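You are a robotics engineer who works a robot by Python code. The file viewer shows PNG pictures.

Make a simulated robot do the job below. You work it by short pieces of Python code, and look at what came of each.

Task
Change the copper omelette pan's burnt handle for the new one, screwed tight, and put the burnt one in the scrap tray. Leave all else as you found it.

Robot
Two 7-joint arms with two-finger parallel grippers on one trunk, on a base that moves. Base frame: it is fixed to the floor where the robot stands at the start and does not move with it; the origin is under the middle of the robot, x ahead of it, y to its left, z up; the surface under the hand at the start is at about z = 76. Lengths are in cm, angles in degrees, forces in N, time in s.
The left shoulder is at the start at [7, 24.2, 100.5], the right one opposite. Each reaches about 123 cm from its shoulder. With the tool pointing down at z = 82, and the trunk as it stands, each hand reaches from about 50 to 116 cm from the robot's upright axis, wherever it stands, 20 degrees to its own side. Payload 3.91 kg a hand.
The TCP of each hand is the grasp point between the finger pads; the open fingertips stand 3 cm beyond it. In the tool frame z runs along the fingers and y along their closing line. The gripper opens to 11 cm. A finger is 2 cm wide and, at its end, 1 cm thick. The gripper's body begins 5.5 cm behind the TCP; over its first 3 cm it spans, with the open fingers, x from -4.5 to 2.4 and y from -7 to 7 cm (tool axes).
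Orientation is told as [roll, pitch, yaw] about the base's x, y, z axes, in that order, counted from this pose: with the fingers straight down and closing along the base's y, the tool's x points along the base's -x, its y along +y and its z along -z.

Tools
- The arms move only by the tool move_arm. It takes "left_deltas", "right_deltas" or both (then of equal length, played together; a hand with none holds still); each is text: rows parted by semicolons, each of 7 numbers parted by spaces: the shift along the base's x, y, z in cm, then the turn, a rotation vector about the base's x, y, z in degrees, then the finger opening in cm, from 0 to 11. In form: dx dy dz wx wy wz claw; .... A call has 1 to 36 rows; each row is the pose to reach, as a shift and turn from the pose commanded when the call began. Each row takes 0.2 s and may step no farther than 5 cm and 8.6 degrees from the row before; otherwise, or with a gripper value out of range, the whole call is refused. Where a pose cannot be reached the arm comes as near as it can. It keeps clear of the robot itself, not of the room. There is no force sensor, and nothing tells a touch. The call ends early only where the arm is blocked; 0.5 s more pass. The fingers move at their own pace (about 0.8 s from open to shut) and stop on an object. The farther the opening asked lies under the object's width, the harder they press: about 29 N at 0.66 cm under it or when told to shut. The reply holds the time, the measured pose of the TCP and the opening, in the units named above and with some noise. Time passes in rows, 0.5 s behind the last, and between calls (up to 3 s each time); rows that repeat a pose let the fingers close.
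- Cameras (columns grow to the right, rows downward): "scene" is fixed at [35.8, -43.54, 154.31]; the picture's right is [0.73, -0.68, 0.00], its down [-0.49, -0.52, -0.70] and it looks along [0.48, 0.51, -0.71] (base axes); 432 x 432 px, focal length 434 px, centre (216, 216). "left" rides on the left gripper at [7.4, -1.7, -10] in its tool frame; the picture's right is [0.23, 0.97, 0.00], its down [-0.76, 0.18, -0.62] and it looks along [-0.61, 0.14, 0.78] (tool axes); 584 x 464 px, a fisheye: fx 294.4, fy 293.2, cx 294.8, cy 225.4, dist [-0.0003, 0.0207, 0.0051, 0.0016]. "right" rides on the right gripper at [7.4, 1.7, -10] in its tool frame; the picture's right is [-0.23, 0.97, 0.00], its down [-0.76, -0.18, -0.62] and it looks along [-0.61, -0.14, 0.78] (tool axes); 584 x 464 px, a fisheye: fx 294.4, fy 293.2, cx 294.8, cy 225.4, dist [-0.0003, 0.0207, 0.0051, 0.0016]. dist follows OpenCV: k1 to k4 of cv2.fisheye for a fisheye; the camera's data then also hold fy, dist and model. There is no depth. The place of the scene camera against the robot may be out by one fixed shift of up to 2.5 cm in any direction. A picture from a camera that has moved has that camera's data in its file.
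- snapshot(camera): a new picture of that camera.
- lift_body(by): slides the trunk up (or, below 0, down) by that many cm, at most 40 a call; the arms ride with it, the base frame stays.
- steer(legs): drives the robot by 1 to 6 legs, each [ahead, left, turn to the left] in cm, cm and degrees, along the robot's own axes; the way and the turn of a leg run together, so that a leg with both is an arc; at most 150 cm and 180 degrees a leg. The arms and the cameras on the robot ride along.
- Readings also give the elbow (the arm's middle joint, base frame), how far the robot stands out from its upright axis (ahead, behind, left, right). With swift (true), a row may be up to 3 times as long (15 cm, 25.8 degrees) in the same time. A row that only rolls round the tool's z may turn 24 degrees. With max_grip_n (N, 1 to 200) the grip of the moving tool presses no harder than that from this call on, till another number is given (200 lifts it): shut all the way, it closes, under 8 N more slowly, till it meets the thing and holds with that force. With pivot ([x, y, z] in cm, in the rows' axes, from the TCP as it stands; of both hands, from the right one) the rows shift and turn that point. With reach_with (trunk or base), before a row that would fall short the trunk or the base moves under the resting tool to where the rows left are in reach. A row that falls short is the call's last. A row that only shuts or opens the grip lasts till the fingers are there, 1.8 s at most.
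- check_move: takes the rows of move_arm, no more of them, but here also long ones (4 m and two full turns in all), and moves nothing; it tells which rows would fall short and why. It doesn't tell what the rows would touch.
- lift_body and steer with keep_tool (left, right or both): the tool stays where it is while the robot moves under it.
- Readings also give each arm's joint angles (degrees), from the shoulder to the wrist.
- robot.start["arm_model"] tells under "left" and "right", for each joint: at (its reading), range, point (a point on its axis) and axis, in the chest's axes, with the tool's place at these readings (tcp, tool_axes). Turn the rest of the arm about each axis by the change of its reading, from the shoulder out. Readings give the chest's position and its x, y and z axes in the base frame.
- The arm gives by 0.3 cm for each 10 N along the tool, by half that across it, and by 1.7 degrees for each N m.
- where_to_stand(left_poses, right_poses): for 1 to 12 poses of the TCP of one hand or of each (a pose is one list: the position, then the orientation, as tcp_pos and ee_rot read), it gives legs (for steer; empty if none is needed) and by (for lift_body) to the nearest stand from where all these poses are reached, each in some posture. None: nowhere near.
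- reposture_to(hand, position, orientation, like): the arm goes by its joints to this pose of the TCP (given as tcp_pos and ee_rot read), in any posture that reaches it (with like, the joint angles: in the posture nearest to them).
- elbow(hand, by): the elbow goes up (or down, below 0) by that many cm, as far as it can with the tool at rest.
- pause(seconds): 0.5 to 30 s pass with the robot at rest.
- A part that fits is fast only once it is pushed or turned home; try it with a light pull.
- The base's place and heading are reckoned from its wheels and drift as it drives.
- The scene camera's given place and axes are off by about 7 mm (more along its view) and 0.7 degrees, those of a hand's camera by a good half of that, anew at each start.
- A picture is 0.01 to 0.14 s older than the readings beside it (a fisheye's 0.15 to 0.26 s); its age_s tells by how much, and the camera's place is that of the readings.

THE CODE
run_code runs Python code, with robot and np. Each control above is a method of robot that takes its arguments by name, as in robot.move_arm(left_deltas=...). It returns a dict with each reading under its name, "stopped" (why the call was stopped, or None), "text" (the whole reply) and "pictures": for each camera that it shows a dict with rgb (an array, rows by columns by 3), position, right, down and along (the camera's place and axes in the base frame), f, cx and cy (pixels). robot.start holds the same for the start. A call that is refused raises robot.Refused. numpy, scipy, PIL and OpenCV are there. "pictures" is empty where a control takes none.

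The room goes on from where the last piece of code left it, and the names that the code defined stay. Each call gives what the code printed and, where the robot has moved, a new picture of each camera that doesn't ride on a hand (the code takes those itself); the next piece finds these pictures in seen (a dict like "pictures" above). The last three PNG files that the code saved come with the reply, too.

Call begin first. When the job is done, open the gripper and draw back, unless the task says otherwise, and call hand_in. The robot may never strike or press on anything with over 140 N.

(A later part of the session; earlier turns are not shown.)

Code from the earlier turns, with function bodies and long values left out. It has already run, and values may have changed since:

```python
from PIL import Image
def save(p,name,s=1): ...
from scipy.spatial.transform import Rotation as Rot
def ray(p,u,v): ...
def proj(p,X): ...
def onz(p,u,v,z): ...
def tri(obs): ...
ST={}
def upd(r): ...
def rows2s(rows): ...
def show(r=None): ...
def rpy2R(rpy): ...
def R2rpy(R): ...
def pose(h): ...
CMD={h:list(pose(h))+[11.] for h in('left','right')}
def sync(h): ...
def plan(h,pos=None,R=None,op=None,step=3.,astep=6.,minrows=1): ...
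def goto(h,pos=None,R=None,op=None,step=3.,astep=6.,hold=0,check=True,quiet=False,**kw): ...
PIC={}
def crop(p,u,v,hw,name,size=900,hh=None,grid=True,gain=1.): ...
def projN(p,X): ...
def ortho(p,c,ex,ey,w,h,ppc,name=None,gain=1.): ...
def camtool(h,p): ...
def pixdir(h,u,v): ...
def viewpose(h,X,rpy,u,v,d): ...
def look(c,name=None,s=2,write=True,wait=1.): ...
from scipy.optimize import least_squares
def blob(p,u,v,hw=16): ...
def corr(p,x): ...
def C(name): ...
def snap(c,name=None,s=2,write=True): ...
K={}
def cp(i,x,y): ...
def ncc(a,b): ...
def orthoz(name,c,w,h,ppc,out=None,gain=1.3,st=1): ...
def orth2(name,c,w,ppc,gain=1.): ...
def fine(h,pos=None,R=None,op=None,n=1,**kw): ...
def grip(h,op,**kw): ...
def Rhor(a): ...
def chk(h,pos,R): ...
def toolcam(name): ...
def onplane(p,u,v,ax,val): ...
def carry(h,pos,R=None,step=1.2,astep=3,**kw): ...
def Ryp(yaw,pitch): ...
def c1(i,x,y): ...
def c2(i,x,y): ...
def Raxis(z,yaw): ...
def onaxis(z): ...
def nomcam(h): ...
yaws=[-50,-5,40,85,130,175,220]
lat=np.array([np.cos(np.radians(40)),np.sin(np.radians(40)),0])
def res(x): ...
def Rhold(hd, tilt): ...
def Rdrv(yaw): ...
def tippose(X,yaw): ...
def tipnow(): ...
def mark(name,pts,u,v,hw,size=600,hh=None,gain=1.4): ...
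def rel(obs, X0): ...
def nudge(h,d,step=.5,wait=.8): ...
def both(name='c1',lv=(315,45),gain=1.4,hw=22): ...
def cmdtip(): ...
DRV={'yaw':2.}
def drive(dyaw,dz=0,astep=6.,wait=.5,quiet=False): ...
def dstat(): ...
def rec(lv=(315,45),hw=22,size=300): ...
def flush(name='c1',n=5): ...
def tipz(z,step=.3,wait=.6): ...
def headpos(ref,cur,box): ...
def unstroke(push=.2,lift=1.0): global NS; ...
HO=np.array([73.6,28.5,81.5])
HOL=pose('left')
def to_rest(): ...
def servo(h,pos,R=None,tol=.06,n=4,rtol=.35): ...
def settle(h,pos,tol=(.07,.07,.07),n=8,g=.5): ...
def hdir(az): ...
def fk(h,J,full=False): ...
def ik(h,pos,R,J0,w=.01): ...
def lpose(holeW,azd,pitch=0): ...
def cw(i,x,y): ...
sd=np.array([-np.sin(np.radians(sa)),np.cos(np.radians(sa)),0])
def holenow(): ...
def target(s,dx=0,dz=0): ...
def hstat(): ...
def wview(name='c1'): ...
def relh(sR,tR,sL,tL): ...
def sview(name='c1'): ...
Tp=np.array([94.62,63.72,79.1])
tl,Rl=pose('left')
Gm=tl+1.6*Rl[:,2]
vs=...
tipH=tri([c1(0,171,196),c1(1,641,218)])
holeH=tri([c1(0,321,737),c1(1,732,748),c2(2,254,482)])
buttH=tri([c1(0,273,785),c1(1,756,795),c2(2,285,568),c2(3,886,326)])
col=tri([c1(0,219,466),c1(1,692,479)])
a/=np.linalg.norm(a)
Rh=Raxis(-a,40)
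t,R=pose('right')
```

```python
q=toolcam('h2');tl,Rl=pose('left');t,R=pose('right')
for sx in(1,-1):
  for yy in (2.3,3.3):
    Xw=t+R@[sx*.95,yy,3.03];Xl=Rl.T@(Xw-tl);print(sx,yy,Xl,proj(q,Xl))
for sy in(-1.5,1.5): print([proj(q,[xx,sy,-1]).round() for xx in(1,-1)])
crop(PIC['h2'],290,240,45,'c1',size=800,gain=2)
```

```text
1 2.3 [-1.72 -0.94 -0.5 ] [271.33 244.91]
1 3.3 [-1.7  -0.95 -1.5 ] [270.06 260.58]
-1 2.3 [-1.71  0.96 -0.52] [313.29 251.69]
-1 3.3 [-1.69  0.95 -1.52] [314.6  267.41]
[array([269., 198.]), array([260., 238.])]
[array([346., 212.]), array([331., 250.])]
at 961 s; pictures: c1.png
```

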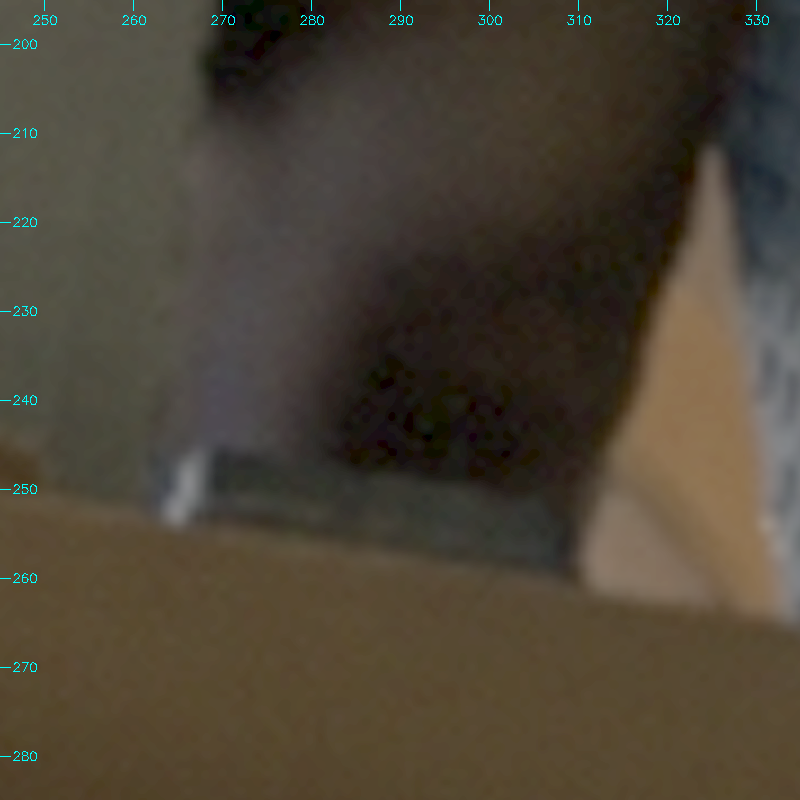

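```python
b=CMD['right'][0].copy()
goto('right',b-a*1.5,step=.3);goto('right',b-a*3.15,step=.3);upd(robot.pause(seconds=.7));print(ST['left_tcp_pos'],ST['left_opening'])
assert abs(ST['right_tcp_pos'][2]-CMD['right'][0][2])<.3
snap('right','h1',write=False)
grip('right',0)
assert 2.95<ST['right_opening']<3.3
grip('left',6.5)
goto('left',CMD['left'][0]-9*Rl[:,2],op=6.5,step=1.5,quiet=True)
look('right','h3',write=False)
Image.fromarray(np.hstack([crop(PIC[n],290,190,110,None,size=450,hh=150,gain=1.6) for n in('h1','h3','hr0')])).save('c1.png');show()
```

```text
right at [ 73.39  28.39 100.3 ] [-1.3, 0.3, 40.3] err [-0.1  -0.09 -0.  ] [0.36 0.13 0.3 ] open 4.59 J [98.5, -0.4, -98.1, 81.5, 98.3, -83.9, 40.6]
right at [73.35 28.49 98.63] [-1.4, 0.3, 40.3] err [-0.16  0.06 -0.02] [0.28 0.07 0.3 ] open 4.59 J [97.4, -0.5, -98.6, 81.5, 97.3, -83.3, 40.8]
[72.45, 29.69, 96.98] 2.91
right grip 3.14 [73.65, 28.51, 98.61] [-1.4, 0.3, 40.0] None
left grip 6.49 [72.55, 29.75, 97.03] [-47.8, -89.8, -2.6] None
left [67.08, 36.52, 96.8] [-45.0, -89.9, -5.2] open 6.49 J [-3.3, 64.9, -5.6, 121.2, 139.2, -20.4, -74.8] elb [9.44, 73.43, 94.69]
right [73.55, 28.48, 98.6] [-1.4, 0.3, 40.1] open 3.14 J [97.2, -0.6, -98.7, 81.2, 97.3, -83.4, 40.7] elb [60.68, -20.11, 124.54]
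t 970.6 stopped None chest [0.94, 0.69, 118.03] base [0.04, 0.25, -0.1]
at 971 s; pictures: scene, c1.png
```

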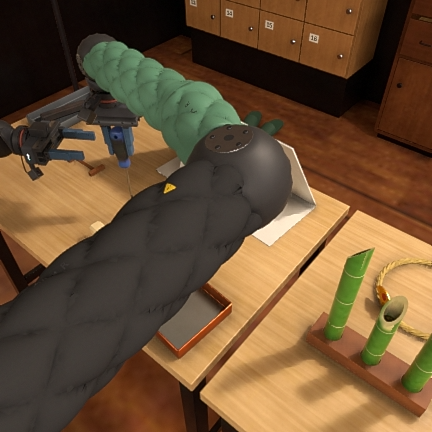

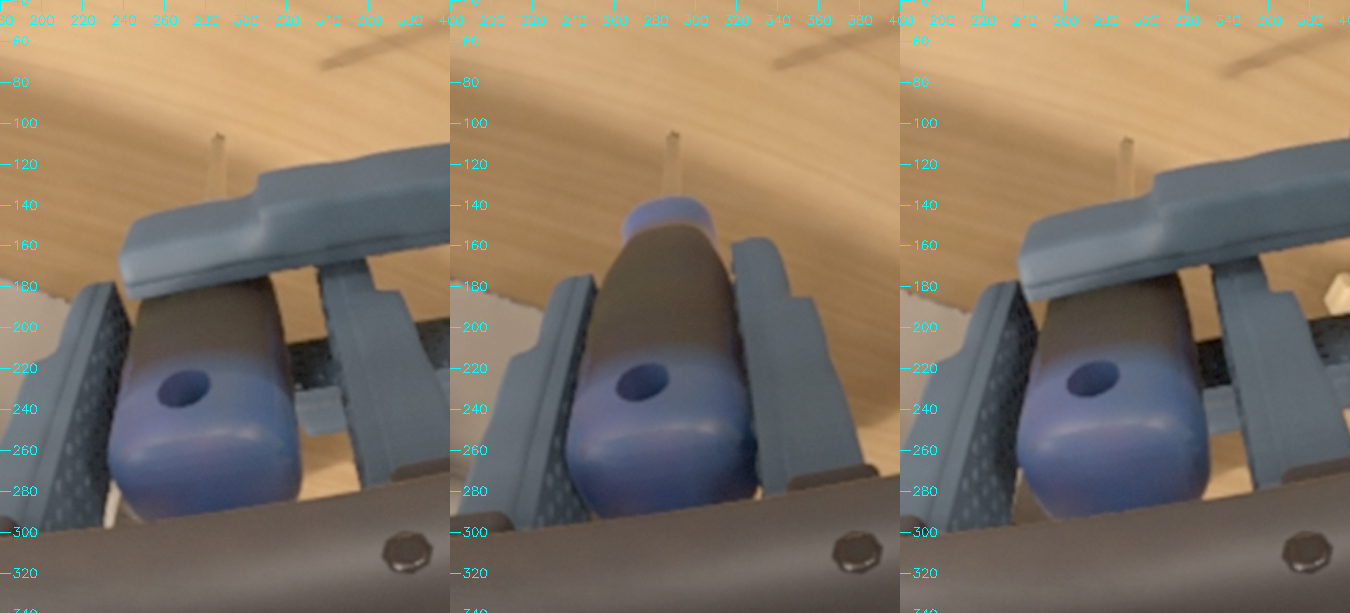

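```python
goto('left',[67.1,35.7,93.7],op=11,quiet=True);upd(robot.pause(seconds=.7))
tl,Rl=pose('left');c,dr=pixdir('left',310,110);Xt=tl+Rl@(c+16*dr);print(Xt)
carry('right',[73.4,28.5,Xt[2]+17],[0,0,40],quiet=True)
carry('right',Xt+[0,0,17],[0,0,-50],astep=6,quiet=True)
for i,yw in enumerate(yaws):
    goto('right',None,[0,0,yw],astep=8,quiet=True)
    p=look('left','T%d'%i,write=False);p['other']=pose('right')
ims=[crop(PIC['T%d'%i],310,120,25,None,size=300,hh=35,gain=1.5) for i in range(7)]
ims+=[ims[0]*0]
Image.fromarray(np.vstack([np.hstack(ims[:4]),np.hstack(ims[4:])])).save('c1.png')
```

```text
[70.81 31.48 90.34]
at 995 s; pictures: scene, c1.png
```

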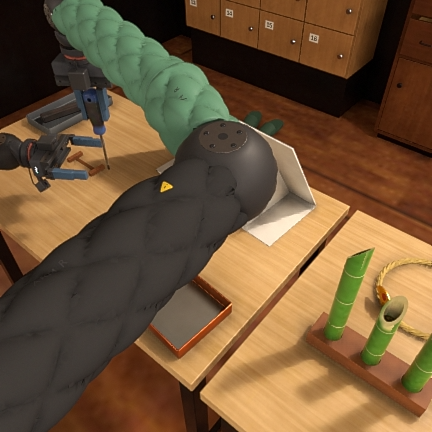

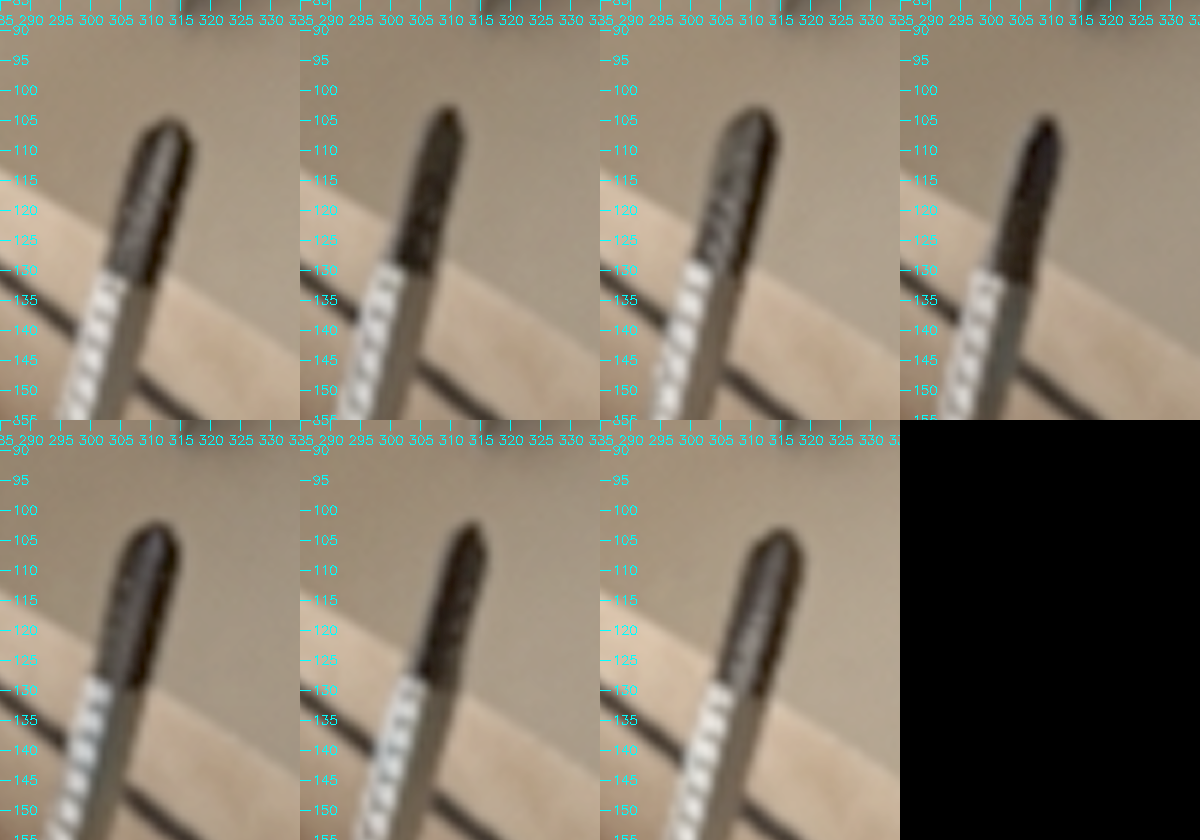

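```python
uvs=[(313.7,104.5),(310,102.3),(311.5,102.7),(309.7,104),(311.7,101.7),(314,101.8),(315.5,103)]
def res(x):
    return np.concatenate([proj(C('T%d'%i),PIC['T%d'%i]['other'][0]+PIC['T%d'%i]['other'][1]@x[:3]+x[3]*lat)-uvs[i] for i in range(7)])
s4=least_squares(res,[0,0,17,0]);print(s4.x,s4.fun.reshape(-1,2).T)
TIP=s4.x[:3];print(proj(toolcam('h3'),TIP))
AXT=np.array([TIP[0]-.05,TIP[1]-.03,20.5]);AXT/=np.linalg.norm(AXT)
carry('right',[68,5,108],[0,0,220],astep=6,quiet=True)
goto('left',[66,40,98],[0,-20,-30],op=5.2,quiet=True)
goto('left',[65,38,96],[0,0,30],quiet=True)
Rb2=Rhold(sd,68);Tb2=np.array([62.72,24.1,80.25])
goto('left',[63,30,90],Rb2,quiet=True)
SX=np.array([63.22,11.18,81.75])
DRV['yaw']=236.
carry('right',*tippose(SX+[0,0,6],236),quiet=True)
upd(robot.pause(seconds=.7));sync('left');sync('right')
carry('right',*tippose(SX+[0,0,2],236),quiet=True,step=.8)
goto('left',Tb2+[0,0,4],Rb2,step=1.5,quiet=True)
fine('left',Tb2,Rb2,step=1)
snap('left','e0',s=1.5);both(lv=(315,40),hw=30);show()
```

```text
[ 0.2  -0.06 16.83 -0.  ] [[ 0.35  1.26 -0.39 -2.13  0.8  -0.61  0.68]
 [-2.09 -1.44 -1.83  1.4   3.41  0.25  0.44]]
[288.6  105.47]
left at [62.62 24.11 80.18] [0.0, 68.0, 92.5] err [-0.1   0.01 -0.07] [-0.   0.   0.1] open 5.19 J [20.0, 59.4, -37.7, 112.2, 121.0, -52.3, 105.6]
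tip [63.02 11.17 83.82] cmd tip [63.22 11.18 83.75] [0.2, -0.6, -124.1] L [62.62, 24.11, 80.18] [0.0, 68.0, 92.5] 5.19 3.14
left [62.62, 24.11, 80.18] [0.0, 68.0, 92.5] open 5.19 J [20.0, 59.4, -37.7, 112.2, 121.0, -52.3, 105.6] elb [19.78, 69.5, 91.26]
right [63.01, 11.15, 100.65] [0.2, -0.6, -124.1] open 3.14 J [91.5, 19.7, -89.1, 110.6, 91.5, -91.2, -145.0] elb [59.43, -38.96, 119.22]
t 1018.1 stopped None chest [0.96, 0.31, 117.91] base [0.04, 0.25, -0.1]
at 1018 s; pictures: scene, e0.png, c1.png
```

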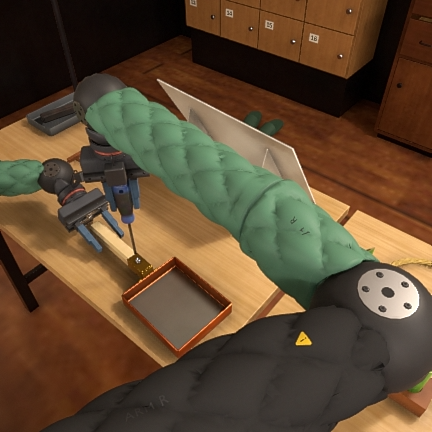

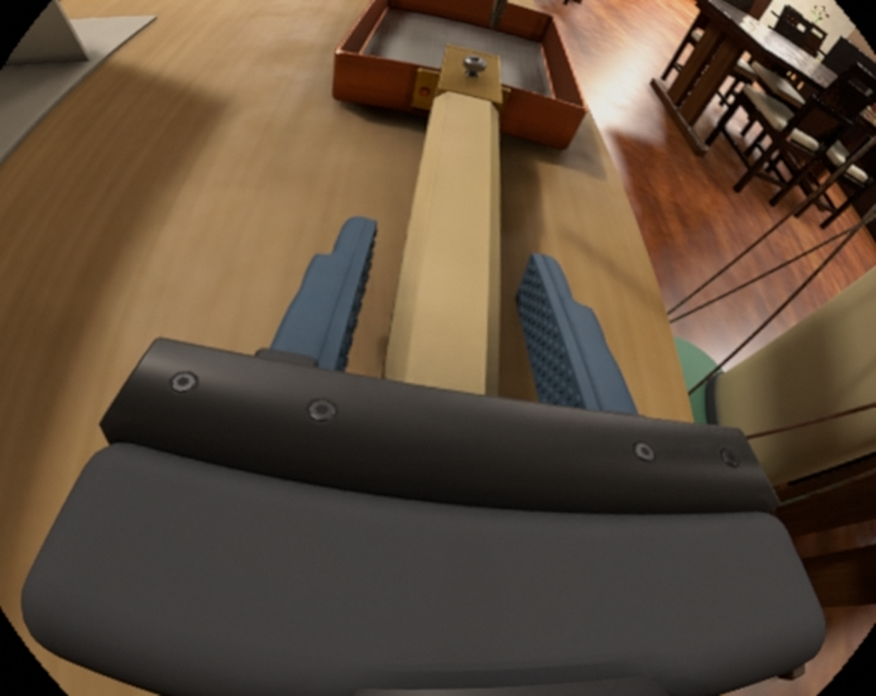

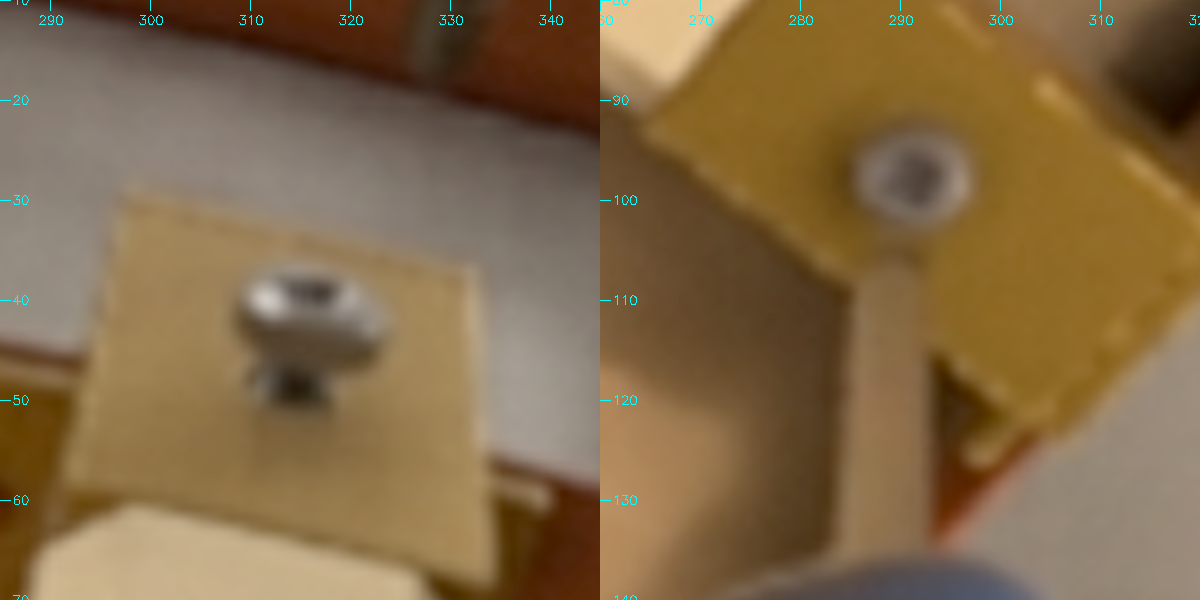

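```python
d,e=rel([('e1',(316,40.3),(328,18.5),np.array([1,1])),('e2',(291.4,98),(288.8,105),np.array([1,.6]))],SX);print(d,e)
AL=tipnow()-d;print('tip model coords at head top',AL)
grip('left',0)
nudge('left',-sd*.15,step=.1);print(ST['left_tcp_pos'])
nudge('right',-d+[0,0,.5],step=.4)
both(lv=(315,40))
```

```text
[-0.33  0.01  1.85] [-0.11 -0.01 -0.09  0.19]
tip model coords at head top [63.35 11.16 81.97]
left grip 2.93 [62.61, 24.15, 80.18] [0.0, 68.2, 92.7] None
[62.64, 24.13, 80.18]
tip [63.46 11.26 82.44] cmd tip [63.55 11.17 82.4 ] [0.2, -0.6, -124.1] L [62.65, 24.13, 80.18] [0.2, 68.1, 92.6] 2.93 3.14
at 1023 s; pictures: scene, c1.png
```

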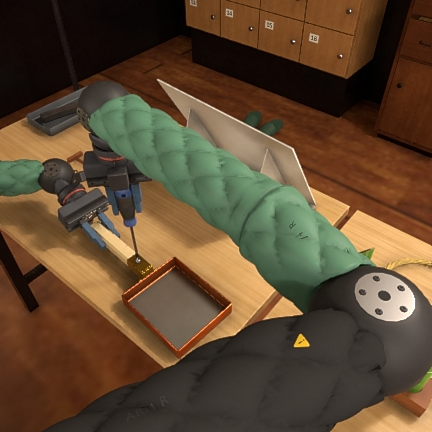

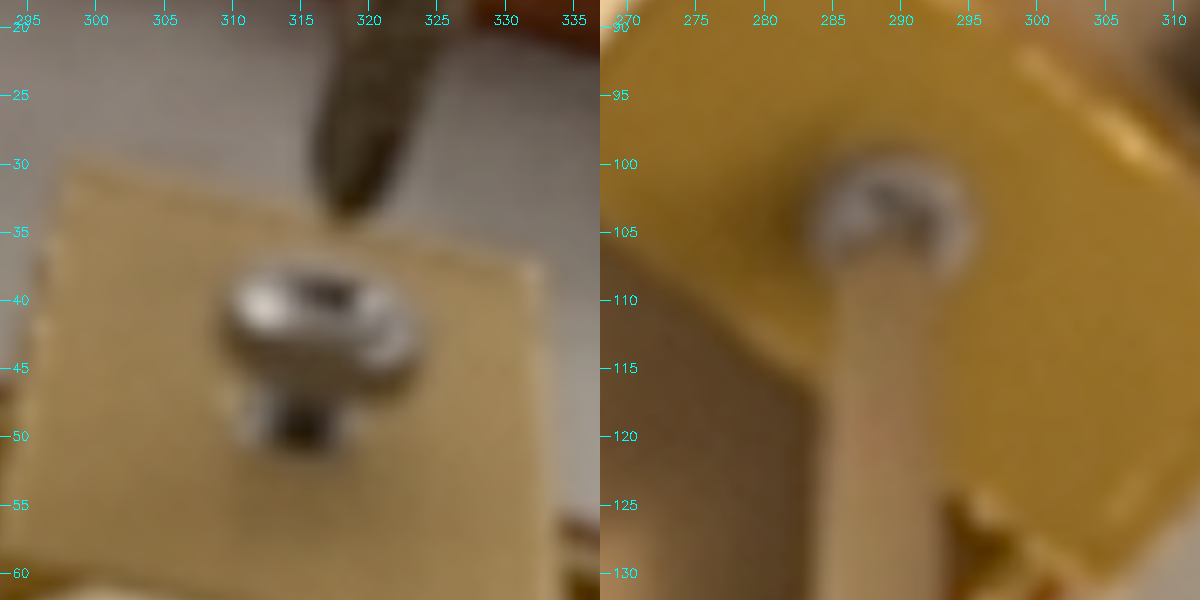

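```python
d,e=rel([('e1',(316.5,40.8),(318.2,34.6),np.array([1,1])),('e2',(289.3,104.3),(288.8,105),np.array([1,.6]))],SX);print(d,e)
nudge('right',np.array([-d[0]*.5,-d[1]*.5,-.35]),step=.2);print(tipnow(),cmdtip())
tipz(81.75);print(tipnow())
tipz(81.5);dstat()
LV=(315,42)
rec(LV)
for i in range(3):
    drive(-90,dz=-.02);rec(LV)
zs=tipnow()[2]
tipz(82.7);rec(LV)
flush()
```

```text
[0.02 0.08 0.54] [-0.05 -0.   -0.04  0.09]
[63.43 11.19 82.11] [63.54 11.13 82.05]
[63.27 11.19 81.84]
yaw 236 rot err [ 0.16  0.57 -0.  ] tip [63.32 11.24 81.65] cmd [63.54 11.13 81.5 ] J7 -145.9 op 3.14 L [62.64, 24.12, 80.18] [0.2, 68.1, 92.6]
yaw 146 rot err [-0.32  0.32  0.1 ] tip [63.44 11.03 81.69] cmd [63.54 11.13 81.48] J7 -56.0 op 3.14 L [62.65, 24.08, 80.17] [-0.1, 68.0, 92.7]
yaw 56 rot err [-0.43  0.1  -0.1 ] tip [63.37 11.09 81.58] cmd [63.54 11.13 81.46] J7 34.5 op 3.14 L [62.66, 24.07, 80.17] [0.0, 68.0, 92.6]
yaw -34 rot err [-0.59  0.66 -0.  ] tip [63.26 11.05 81.65] cmd [63.54 11.13 81.44] J7 124.2 op 3.14 L [62.72, 24.19, 80.3] [-0.1, 67.9, 92.6]
at 1041 s; pictures: scene, c1.png
```

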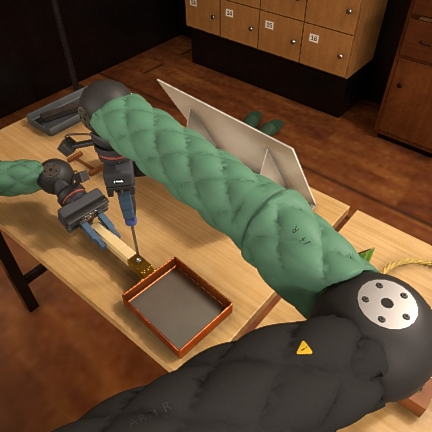

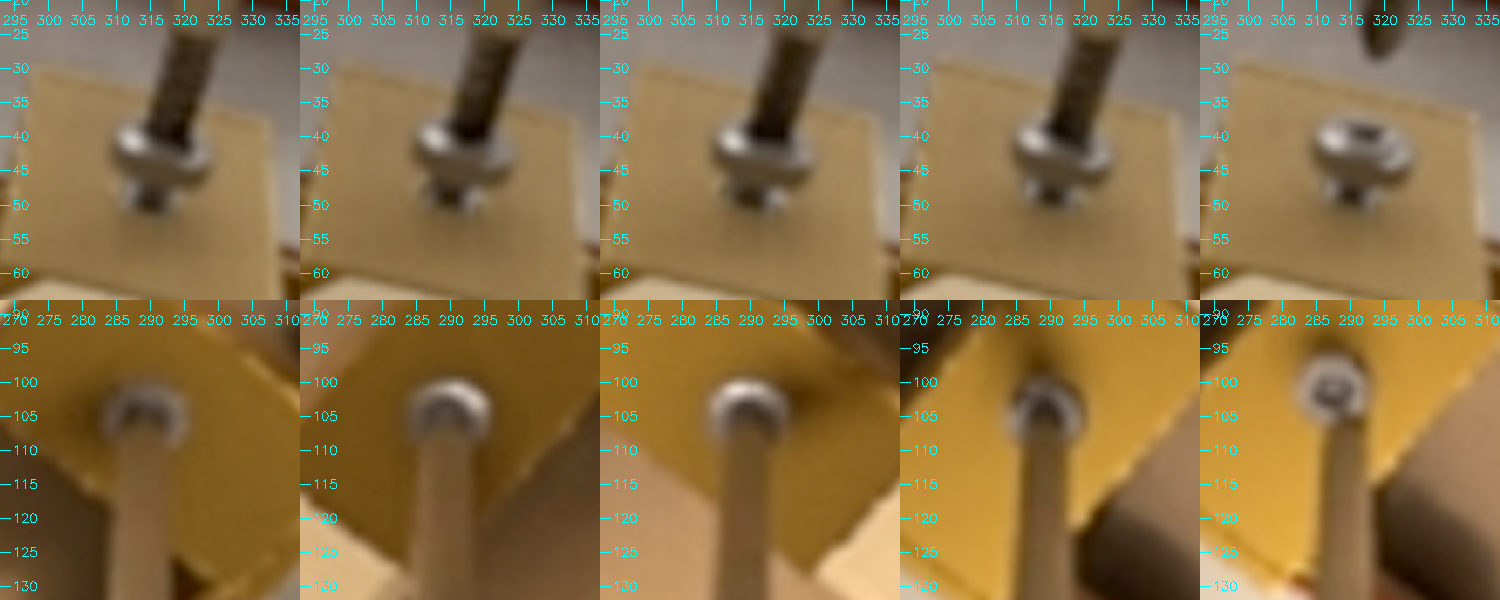

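```python
HP={'ref':PIC['e1']['rgb'],'row':40.4,'z':81.65,'sock':PIC['e1']['rgb']}
def track():
    cur=PIC['e1']['rgb'];r0=int(round(HP['row']))
    d,mx=headpos(HP['ref'],cur,(308,r0-3,326,r0+6))
    ds,ms=headpos(HP['ref'],cur,(288,55,338,72))
    HP['row']+=d[1];HP['ref']=cur;HP['z']-=(d[1]-ds[1])/12.9
    print('  head shift',d,'ncc %.2f'%mx,'socket shift',ds,'row %.1f z %.2f'%(HP['row'],HP['z']));return d[1]-ds[1]
def instroke(push=.25,parts=2):
    zs=HP['z']
    drive(236-DRV['yaw'],astep=8,quiet=True)
    tipz(zs+.35);tipz(zs-push)
    z1=tipnow()[2];print('seat exp %.2f got %.2f'%(zs,z1))
    if z1>zs+.16:
        dstat();rec(LV);return False
    for k in range(parts):
        drive(-270/parts,dz=-.06/parts)
        lag=Rot.from_matrix(pose('right')[1]@CMD['right'][1].T).as_rotvec(degrees=True)[2]
        if lag>.55: print('TORQUE');rec(LV);return False
    tipz(zs+1.0);rec(LV);track();return True
for i in range(2):
    if not instroke(): break
flush()
```

```text
seat exp 81.65 got 81.54
yaw 101 rot err [-0.7   0.41  0.1 ] tip [63.34 10.95 81.54] cmd [63.54 11.13 81.37] J7 -10.9 op 3.14 L [62.58, 24.2, 80.19] [0.3, 68.0, 92.9]
yaw -34 rot err [-0.46  0.68 -0.  ] tip [63.28 11.11 81.55] cmd [63.54 11.13 81.34] J7 124.0 op 3.14 L [62.59, 24.2, 80.18] [0.3, 68.0, 92.9]
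  head shift [0.   1.12] ncc 0.97 socket shift [0.12 0.25] row 41.5 z 81.58
seat exp 81.58 got 81.79
yaw 236 rot err [-0.13 -0.21 -0.2 ] tip [63.42 11.19 81.79] cmd [63.54 11.13 81.33] J7 -145.4 op 3.14 L [62.58, 24.21, 80.16] [0.3, 68.1, 92.9]
at 1076 s; pictures: scene, c1.png
```

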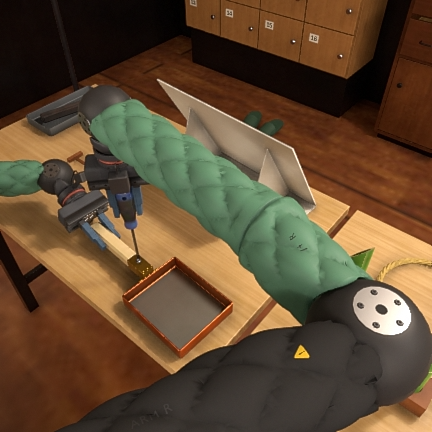

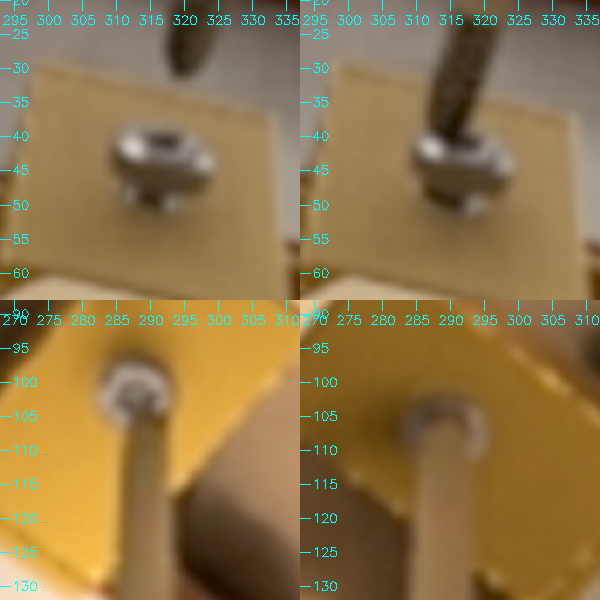

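```python
tipz(82.3);nudge('right',np.array([-.17,0,0]))
AIM=np.array([63.27,11.12])
def aim():
    for i in range(6):
        e=AIM-tipnow()[:2]
        if np.abs(e).max()<.08: break
        nudge('right',np.r_[e*.4,0],wait=.5)
def instroke(push=.25,parts=2):
    zs=HP['z']
    if abs(236-DRV['yaw'])>1: drive(236-DRV['yaw'],astep=8,quiet=True)
    for tr in range(3):
        tipz(zs+.45);aim();tipz(zs-push)
        z1=tipnow()[2];print('seat exp %.2f got %.2f'%(zs,z1),tipnow()[:2],cmdtip()[:2])
        if z1<zs+.12: break
    else:
        dstat();rec(LV);return False
    for k in range(parts):
        drive(-270/parts,dz=-.06/parts)
        lag=Rot.from_matrix(pose('right')[1]@CMD['right'][1].T).as_rotvec(degrees=True)[2]
        if lag>.45: print('TORQUE');rec(LV);return False
    tipz(zs+1.0);rec(LV);track();return True
for i in range(3):
    if not instroke(): break
flush()
```

```text
seat exp 81.58 got 81.56 [63.29 11.05] [63.34 11.07]
yaw 101 rot err [-0.16 -0.3   0.1 ] tip [63.34 11.02 81.46] cmd [63.34 11.07 81.3 ] J7 -10.6 op 3.14 L [62.59, 24.22, 80.19] [0.2, 67.9, 92.9]
yaw -34 rot err [-0.4   0.05 -0.1 ] tip [63.23 11.08 81.41] cmd [63.34 11.07 81.27] J7 124.6 op 3.14 L [62.58, 24.23, 80.19] [0.3, 68.0, 92.9]
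  head shift [-0.5   0.88] ncc 0.99 socket shift [-0.12  0.  ] row 42.4 z 81.51
seat exp 81.51 got 81.47 [63.22 11.  ] [63.34 10.97]
yaw 101 rot err [ 0.14 -0.24 -0.2 ] tip [63.3  10.91 81.43] cmd [63.34 10.97 81.23] J7 -10.6 op 3.14 L [62.58, 24.21, 80.19] [0.3, 68.0, 92.8]
yaw -34 rot err [-0.18  0.02  0.2 ] tip [63.23 10.92 81.35] cmd [63.34 10.97 81.2 ] J7 124.1 op 3.14 L [62.58, 24.21, 80.19] [0.3, 68.0, 92.9]
  head shift [-0.25  1.12] ncc 0.99 socket shift [0.   0.12] row 43.5 z 81.44
seat exp 81.44 got 81.35 [63.08 11.12] [63.37 11.01]
yaw 101 rot err [-0.35  0.18 -0.2 ] tip [63.3  10.96 81.45] cmd [63.37 11.01 81.16] J7 -10.7 op 3.14 L [62.58, 24.2, 80.19] [0.3, 68.0, 92.8]
yaw -34 rot err [-0.29  0.21  0.3 ] tip [63.16 11.07 81.37] cmd [63.37 11.01 81.13] J7 123.9 op 3.14 L [62.58, 24.2, 80.19] [0.3, 68.0, 92.8]
  head shift [-0.12  0.88] ncc 0.99 socket shift [0.12 0.  ] row 44.4 z 81.37
at 1152 s; pictures: scene, c1.png
```

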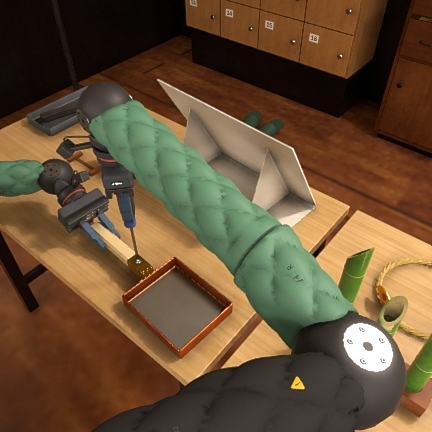

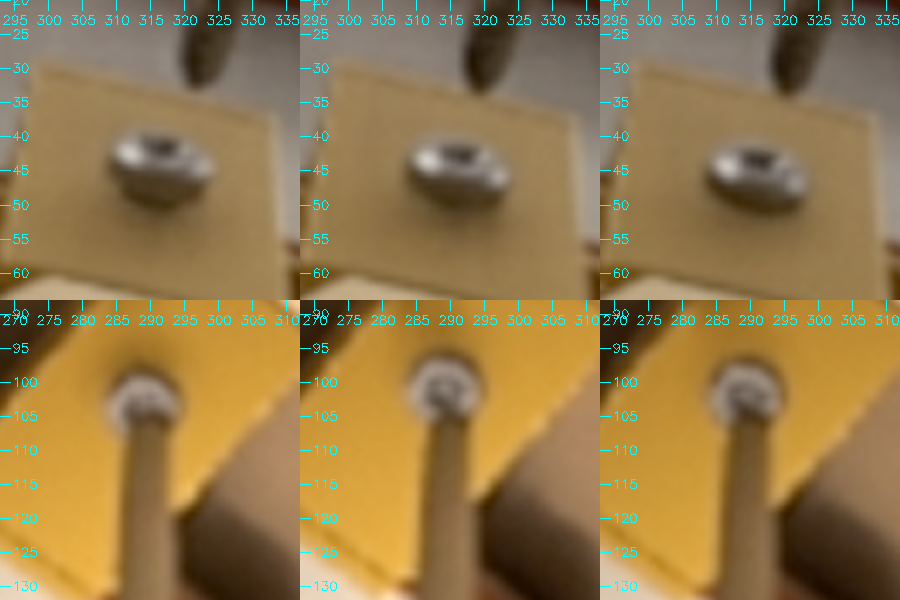

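```python
def lagz(): return Rot.from_matrix(pose('right')[1]@CMD['right'][1].T).as_rotvec(degrees=True)[2]
def seat(yaw=236,push=.3):
    zs=HP['z']
    if abs(yaw-DRV['yaw'])>1: drive(yaw-DRV['yaw'],astep=8,quiet=True)
    for tr in range(3):
        tipz(zs+.45);aim();tipz(zs-push)
        z1=tipnow()[2];print('seat exp %.2f got %.2f'%(zs,z1),tipnow()[:2],cmdtip()[:2])
        if z1<zs+.12: return True
    return False
assert seat()
hit=False
for k in range(9):
    drive(-30,dz=-.007,astep=5,quiet=True);print('yaw %.0f lag %.2f z %.2f'%(DRV['yaw'],lagz(),tipnow()[2]),ST['right_opening'],ST['left_ee_rot'])
    if lagz()>.5: hit=True;break
rec(LV)
if not hit: tipz(HP['z']+1.0);rec(LV);track()
flush();show()
```

```text
seat exp 81.37 got 81.35 [63.35 11.09] [63.39 11.05]
yaw 206 lag 0.10 z 81.35 3.14 [0.3, 68.0, 92.8]
yaw 176 lag 0.00 z 81.34 3.14 [0.3, 68.0, 92.8]
yaw 146 lag 0.70 z 81.32 3.14 [0.3, 68.0, 92.8]
left [62.58, 24.2, 80.19] [0.3, 68.0, 92.8] open 2.95 J [20.2, 59.4, -38.4, 112.0, 121.2, -51.8, 105.3] elb [19.78, 69.52, 91.85]
right [63.27, 11.21, 98.15] [0.2, -0.3, 146.7] open 3.14 J [82.8, 19.6, -83.0, 110.4, 85.1, -96.4, -56.5] elb [58.53, -38.75, 111.96]
t 1171.4 stopped None chest [0.94, 0.42, 118.13] base [0.04, 0.25, -0.1]
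at 1171 s; pictures: scene, c1.png
```

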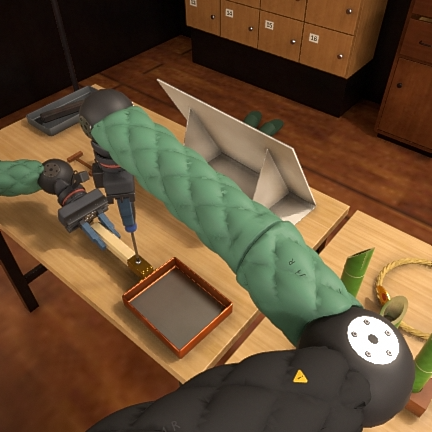

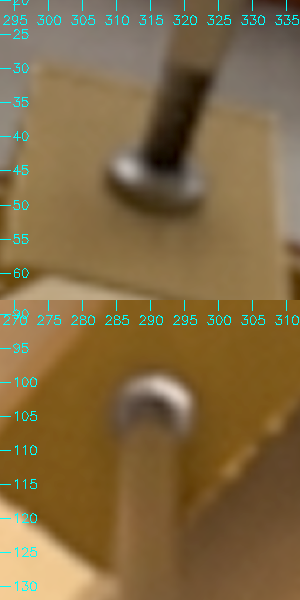

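```python
def tstep(d=8):
    drive(-d,astep=3,quiet=True,wait=.7)
    print('yaw %.0f lag %.2f z %.2f (cmd %.2f)'%(DRV['yaw'],lagz(),tipnow()[2],cmdtip()[2]),ST['right_opening'],ST['left_ee_rot'],ST['left_tcp_pos'])
for k in range(5):
    tstep();rec(LV)
    if lagz()>1.1 or tipnow()[2]>HP['z']+.1: break
flush()
```

```text
yaw 138 lag 2.50 z 81.31 (cmd 81.05) 3.18 [0.0, 67.9, 92.1] [62.75, 24.09, 80.15]
at 1173 s; pictures: scene, c1.png
```

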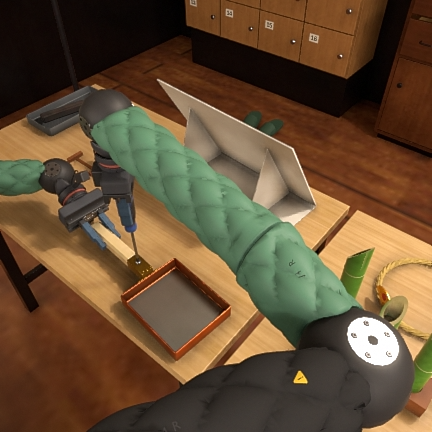

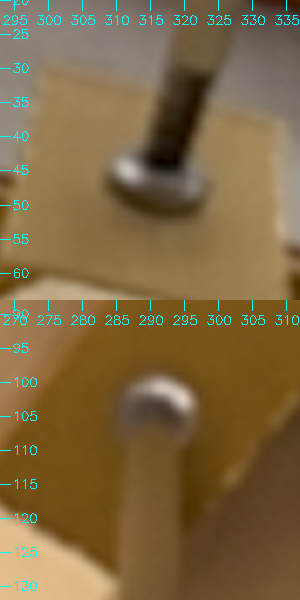

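```python
drive(7,astep=2);drive(2,astep=2)
tipz(HP['z']+2.5,step=.3)
snap('left','z1',write=False)
carry('right',*tippose([66,2,92],146),quiet=True)
grip('left',5.2)
snap('left','z2',write=False)
goto('left',CMD['left'][0]+[0,3,8],step=1.2,quiet=True)
carry('right',*tippose([66,-6,96],100),quiet=True,astep=6)
Image.fromarray(np.hstack([crop(PIC[n],315,45,25,None,size=440,gain=1.4) for n in('e0','z1','z2')])).save('c1.png')
show()
```

```text
yaw 145 rot err [-0.24 -0.09  0.  ] tip [63.21 11.05 81.3 ] cmd [63.39 11.05 81.05] J7 -54.9 op 3.18 L [62.63, 24.06, 80.16] [0.0, 68.2, 92.3]
yaw 147 rot err [-0.01 -0.13 -0.1 ] tip [63.29 11.12 81.27] cmd [63.39 11.05 81.05] J7 -56.9 op 3.18 L [62.62, 24.06, 80.17] [0.1, 68.2, 92.3]
left grip 5.24 [62.62, 24.16, 80.2] [0.3, 68.2, 92.6] None
left [62.42, 27.15, 88.12] [0.4, 68.1, 92.6] open 5.24 J [21.9, 64.5, -34.5, 115.3, 126.0, -54.2, 108.1] elb [19.22, 72.19, 96.34]
right [65.82, -5.66, 112.92] [0.3, -0.1, 100.3] open 3.18 J [94.4, 36.6, -79.4, 115.1, 98.8, -100.2, -20.6] elb [52.39, -53.29, 122.82]
t 1187.4 stopped None chest [1.06, 0.26, 118.52] base [0.04, 0.25, -0.1]
at 1187 s; pictures: scene, c1.png
```

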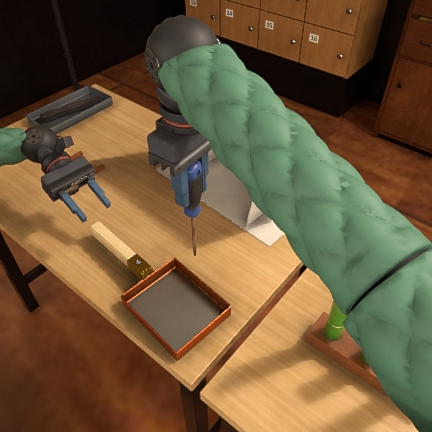

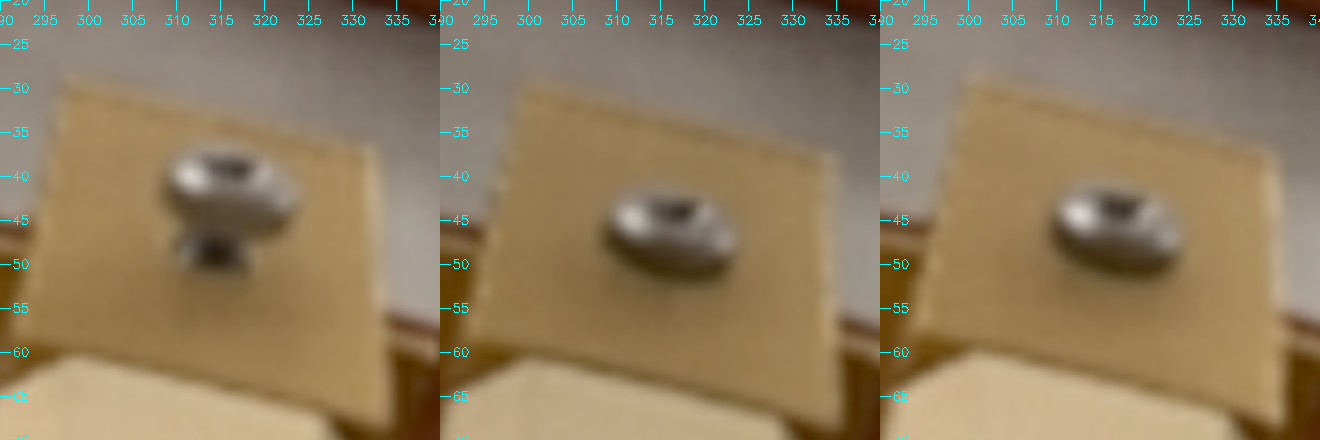

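```python
goto('left',[64,30,95],[0,0,45],op=11,quiet=True)
sh=np.array([-.1,.15,0])
for i in (2,3,0):
    t,R=PIC['M%d'%i]['tcp']
    goto('left',t+sh+[0,0,3],R,quiet=True)
    goto('left',t+sh,R,quiet=True);look('left','Z%d'%i,write=False)
goto('left',[64,28,96],[0,0,-40],quiet=True)
ctr=(K['A']+K['B']+K['C']+K['D'])/4
def sock(name,c): return ortho(C(name),c,[0,-1,0],[-1,0,0],7,4.5,90,None,1.3)
Image.fromarray(np.vstack([np.hstack([sock('M%d'%i,ctr),sock('Z%d'%i,ctr+sh)]) for i in(3,2,0)])).save('c1.png')
save(PIC['Z3'],'c2.png',1.5)
```

```text
at 1206 s; pictures: scene, c1.png, c2.png
```

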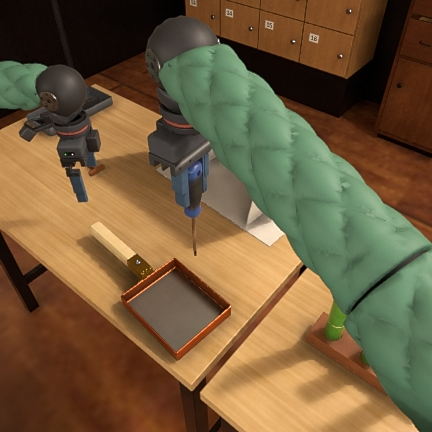

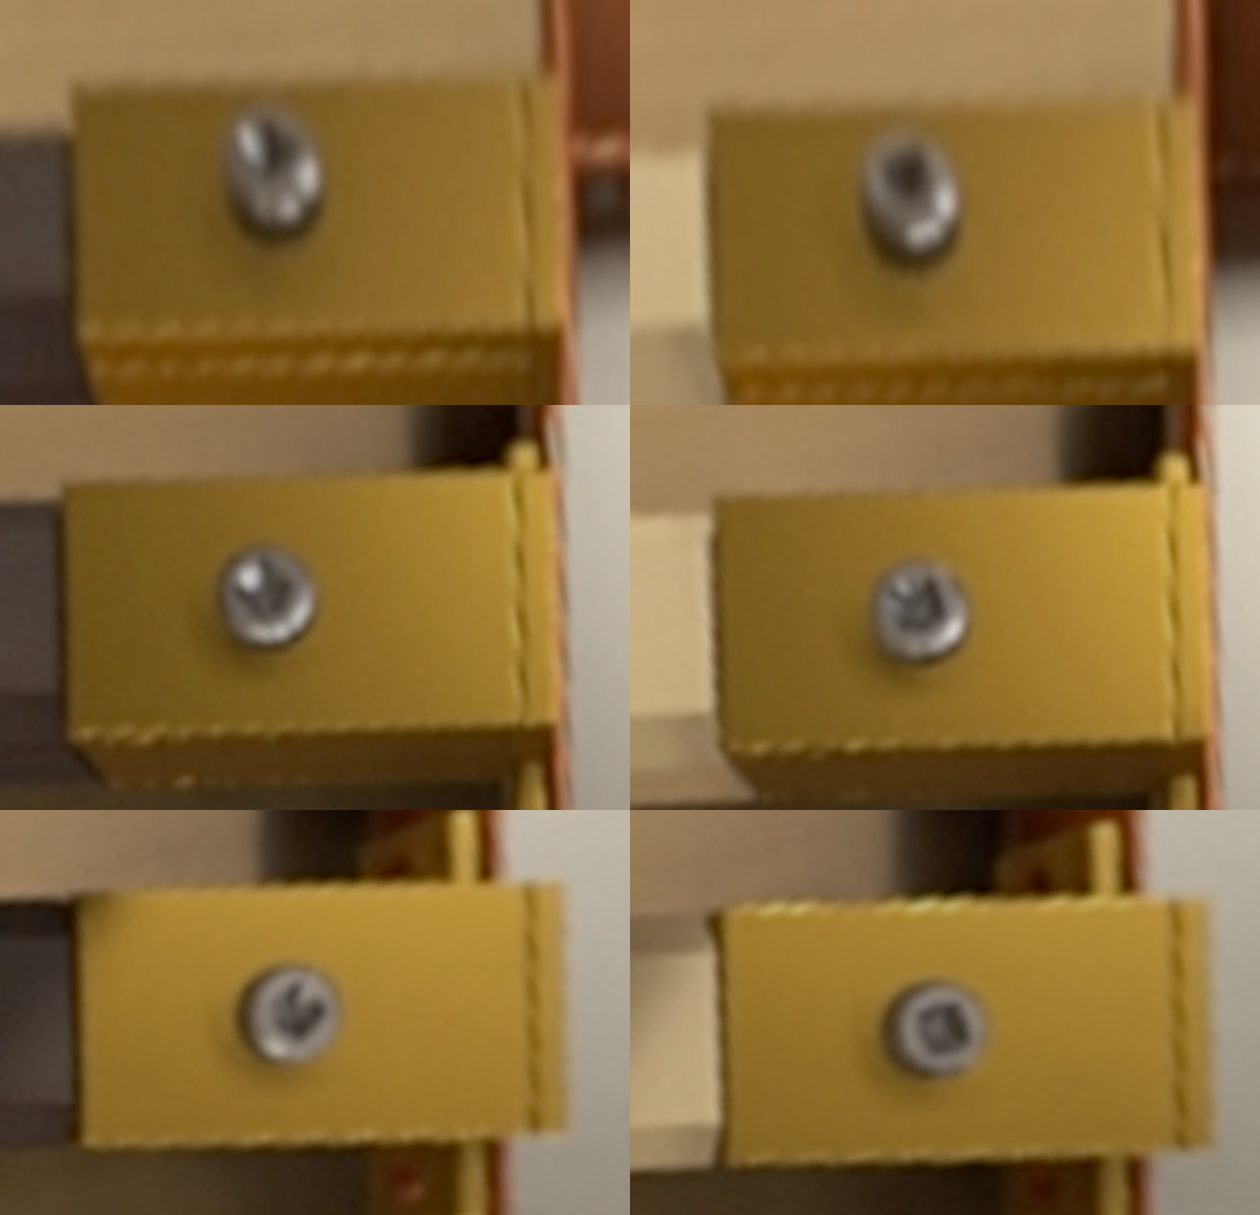

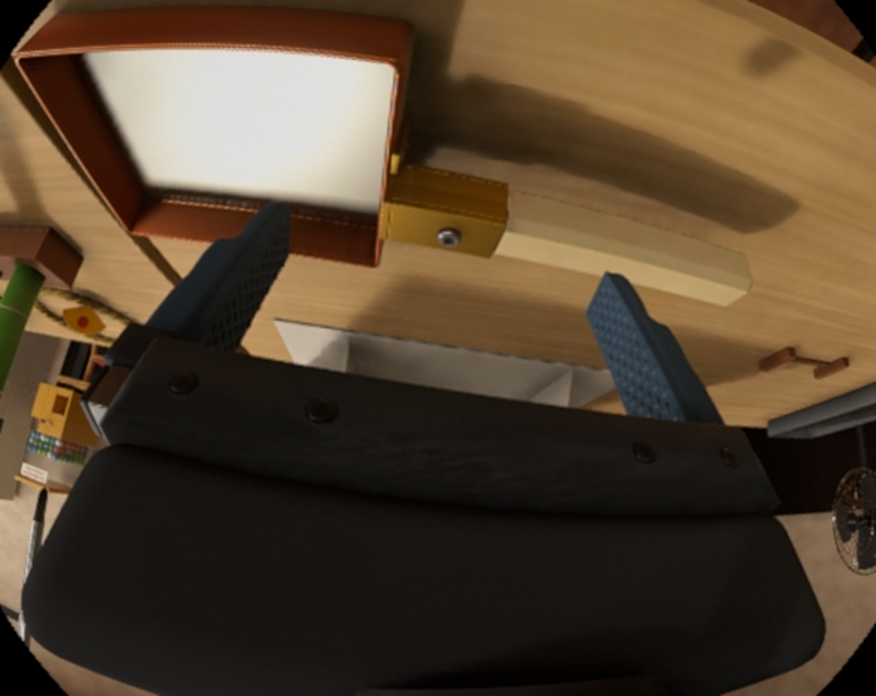

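```python
goto('left',[66,39,98],[0,-30,-40],op=6.5,quiet=True)
goto('left',[67,36,93.7],Rhor(-50),quiet=True)
upd(robot.pause(seconds=.7));sync('left');sync('right')
carry('right',*tippose([74,18,88],130),astep=6,quiet=True)
carry('right',*tippose([76,25,83],130),astep=6,quiet=True)
fine('right',*tippose(HO,130),step=1)
snap('right','h4',write=False)
Gp=tipnow()+[0,0,10.3+1.9];Rl=Rhor(-50);print(Gp,ST['right_tcp_pos'][2]-3.03)
fine('left',Gp-5.5*Rl[:,2],Rl,op=6.5,step=1)
snap('left','h5',write=False)
pp=[(Gp,(255,0,0)),(Gp-[0,0,1.9],(0,255,0)),(tipnow(),(0,255,0))]
Image.fromarray(np.hstack([crop(PIC['h3'],290,170,110,None,size=450,hh=150,gain=1.6),mark('h4',pp,290,170,110,size=450,hh=150,gain=1.6),mark('h5',pp,300,150,110,size=450,hh=150,gain=1.7)])).save('c1.png');show()
```

```text
right at [73.67 28.59 98.35] [0.2, -0.2, 129.7] err [0.11 0.02 0.02] [-0.12 -0.18 -0.3 ] open 3.17 J [87.8, 0.2, -87.4, 81.1, 87.2, -91.9, -49.0]
[73.76 28.49 93.72] 95.32
left at [70.31 32.79 93.63] [-155.9, -89.8, 105.8] err [ 0.08  0.09 -0.09] [-0.19 -0.05 -0.1 ] open 6.57 J [8.5, 64.0, -21.6, 117.8, 146.0, -15.9, -84.3]
left [70.31, 32.79, 93.63] [-155.9, -89.8, 105.8] open 6.57 J [8.5, 64.0, -21.6, 117.8, 146.0, -15.9, -84.3] elb [14.26, 71.93, 94.33]
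right [73.67, 28.56, 98.35] [0.2, -0.2, 129.7] open 3.17 J [87.7, 0.2, -87.5, 81.2, 87.1, -91.7, -48.9] elb [61.34, -20.86, 116.48]
t 1225.2 stopped None chest [1.08, 0.66, 118.4] base [0.04, 0.25, -0.1]
at 1225 s; pictures: scene, c1.png
```

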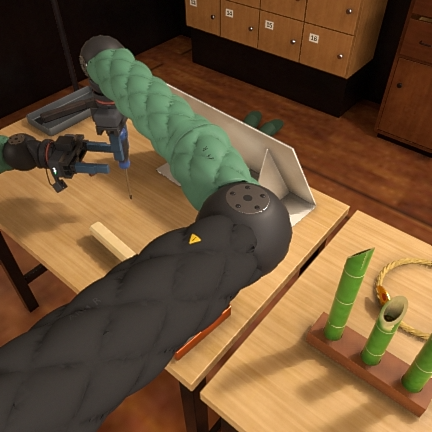

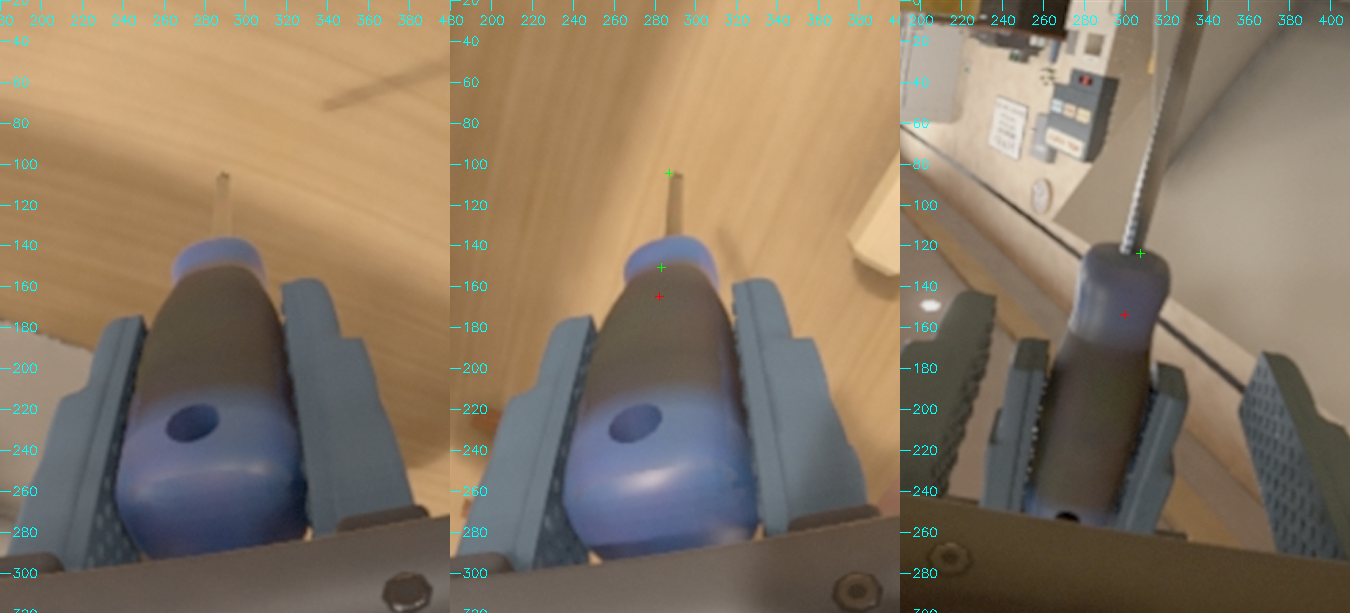

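```python
Gp=Gp-.2*Rl[:,1]
fine('left',Gp-.7*Rl[:,2],Rl,op=6.5,step=.7)
grip('left',0);print(ST['right_opening'],ST['right_tcp_pos'])
assert 2.3<ST['left_opening']<2.9
snap('left','h5',write=False)
grip('right',4.8)
assert ST['left_opening']>2.3
snap('right','h6',write=False)
goto('right',[Gp[0],Gp[1],98.45],[0,0,42],astep=5);upd(robot.pause(seconds=.8))
snap('right','h7',write=False);snap('left','h8',write=False)
t,R=pose('right')
pp=[(t+R@[0,0,16.9],(0,255,0)),(t+R@[0,0,-2.6],(255,0,0))]
Image.fromarray(np.hstack([crop(PIC['h5'],300,150,110,None,size=340,hh=150,gain=1.7),crop(PIC['h6'],290,170,110,None,size=340,hh=150,gain=1.6),mark('h7',pp,290,170,110,size=340,hh=150,gain=1.6),crop(PIC['h8'],300,150,110,None,size=340,hh=150,gain=1.7)])).save('c1.png')
Image.fromarray(mark('h7',pp,290,190,110,size=660,hh=130,gain=1.6)).save('c2.png');show()
```

```text
left at [73.27 29.01 93.59] [-156.0, -89.8, 105.9] err [ 0.11  0.12 -0.13] [-0.19 -0.05 -0.1 ] open 6.57 J [17.7, 61.1, -30.3, 116.1, 137.5, -13.2, -76.5]
left grip 2.59 [73.25, 28.96, 93.56] [157.4, -89.7, 152.5] None
3.17 [73.68, 28.57, 98.3]
right grip 4.77 [73.58, 28.39, 98.36] [0.2, -0.2, 129.7] None
right at [73.83 28.35 98.47] [0.0, -0.1, 41.8] err [ 0.22 -0.01  0.02] [ 0.07 -0.07 -0.2 ] open 4.77 J [85.9, 0.3, -85.8, 81.3, 84.9, -93.1, 38.7]
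left [73.32, 28.99, 93.48] [155.6, -89.8, 154.3] open 2.56 J [17.4, 60.8, -30.4, 115.8, 138.6, -13.3, -78.3] elb [18.32, 70.41, 93.31]
right [73.79, 28.37, 98.52] [0.1, 0.0, 41.9] open 4.77 J [85.9, 0.3, -85.8, 81.3, 84.9, -93.1, 38.6] elb [61.14, -20.68, 115.6]
t 1237.6 stopped None chest [1.02, 0.59, 119.04] base [0.04, 0.25, -0.1]
at 1238 s; pictures: scene, c1.png, c2.png
```

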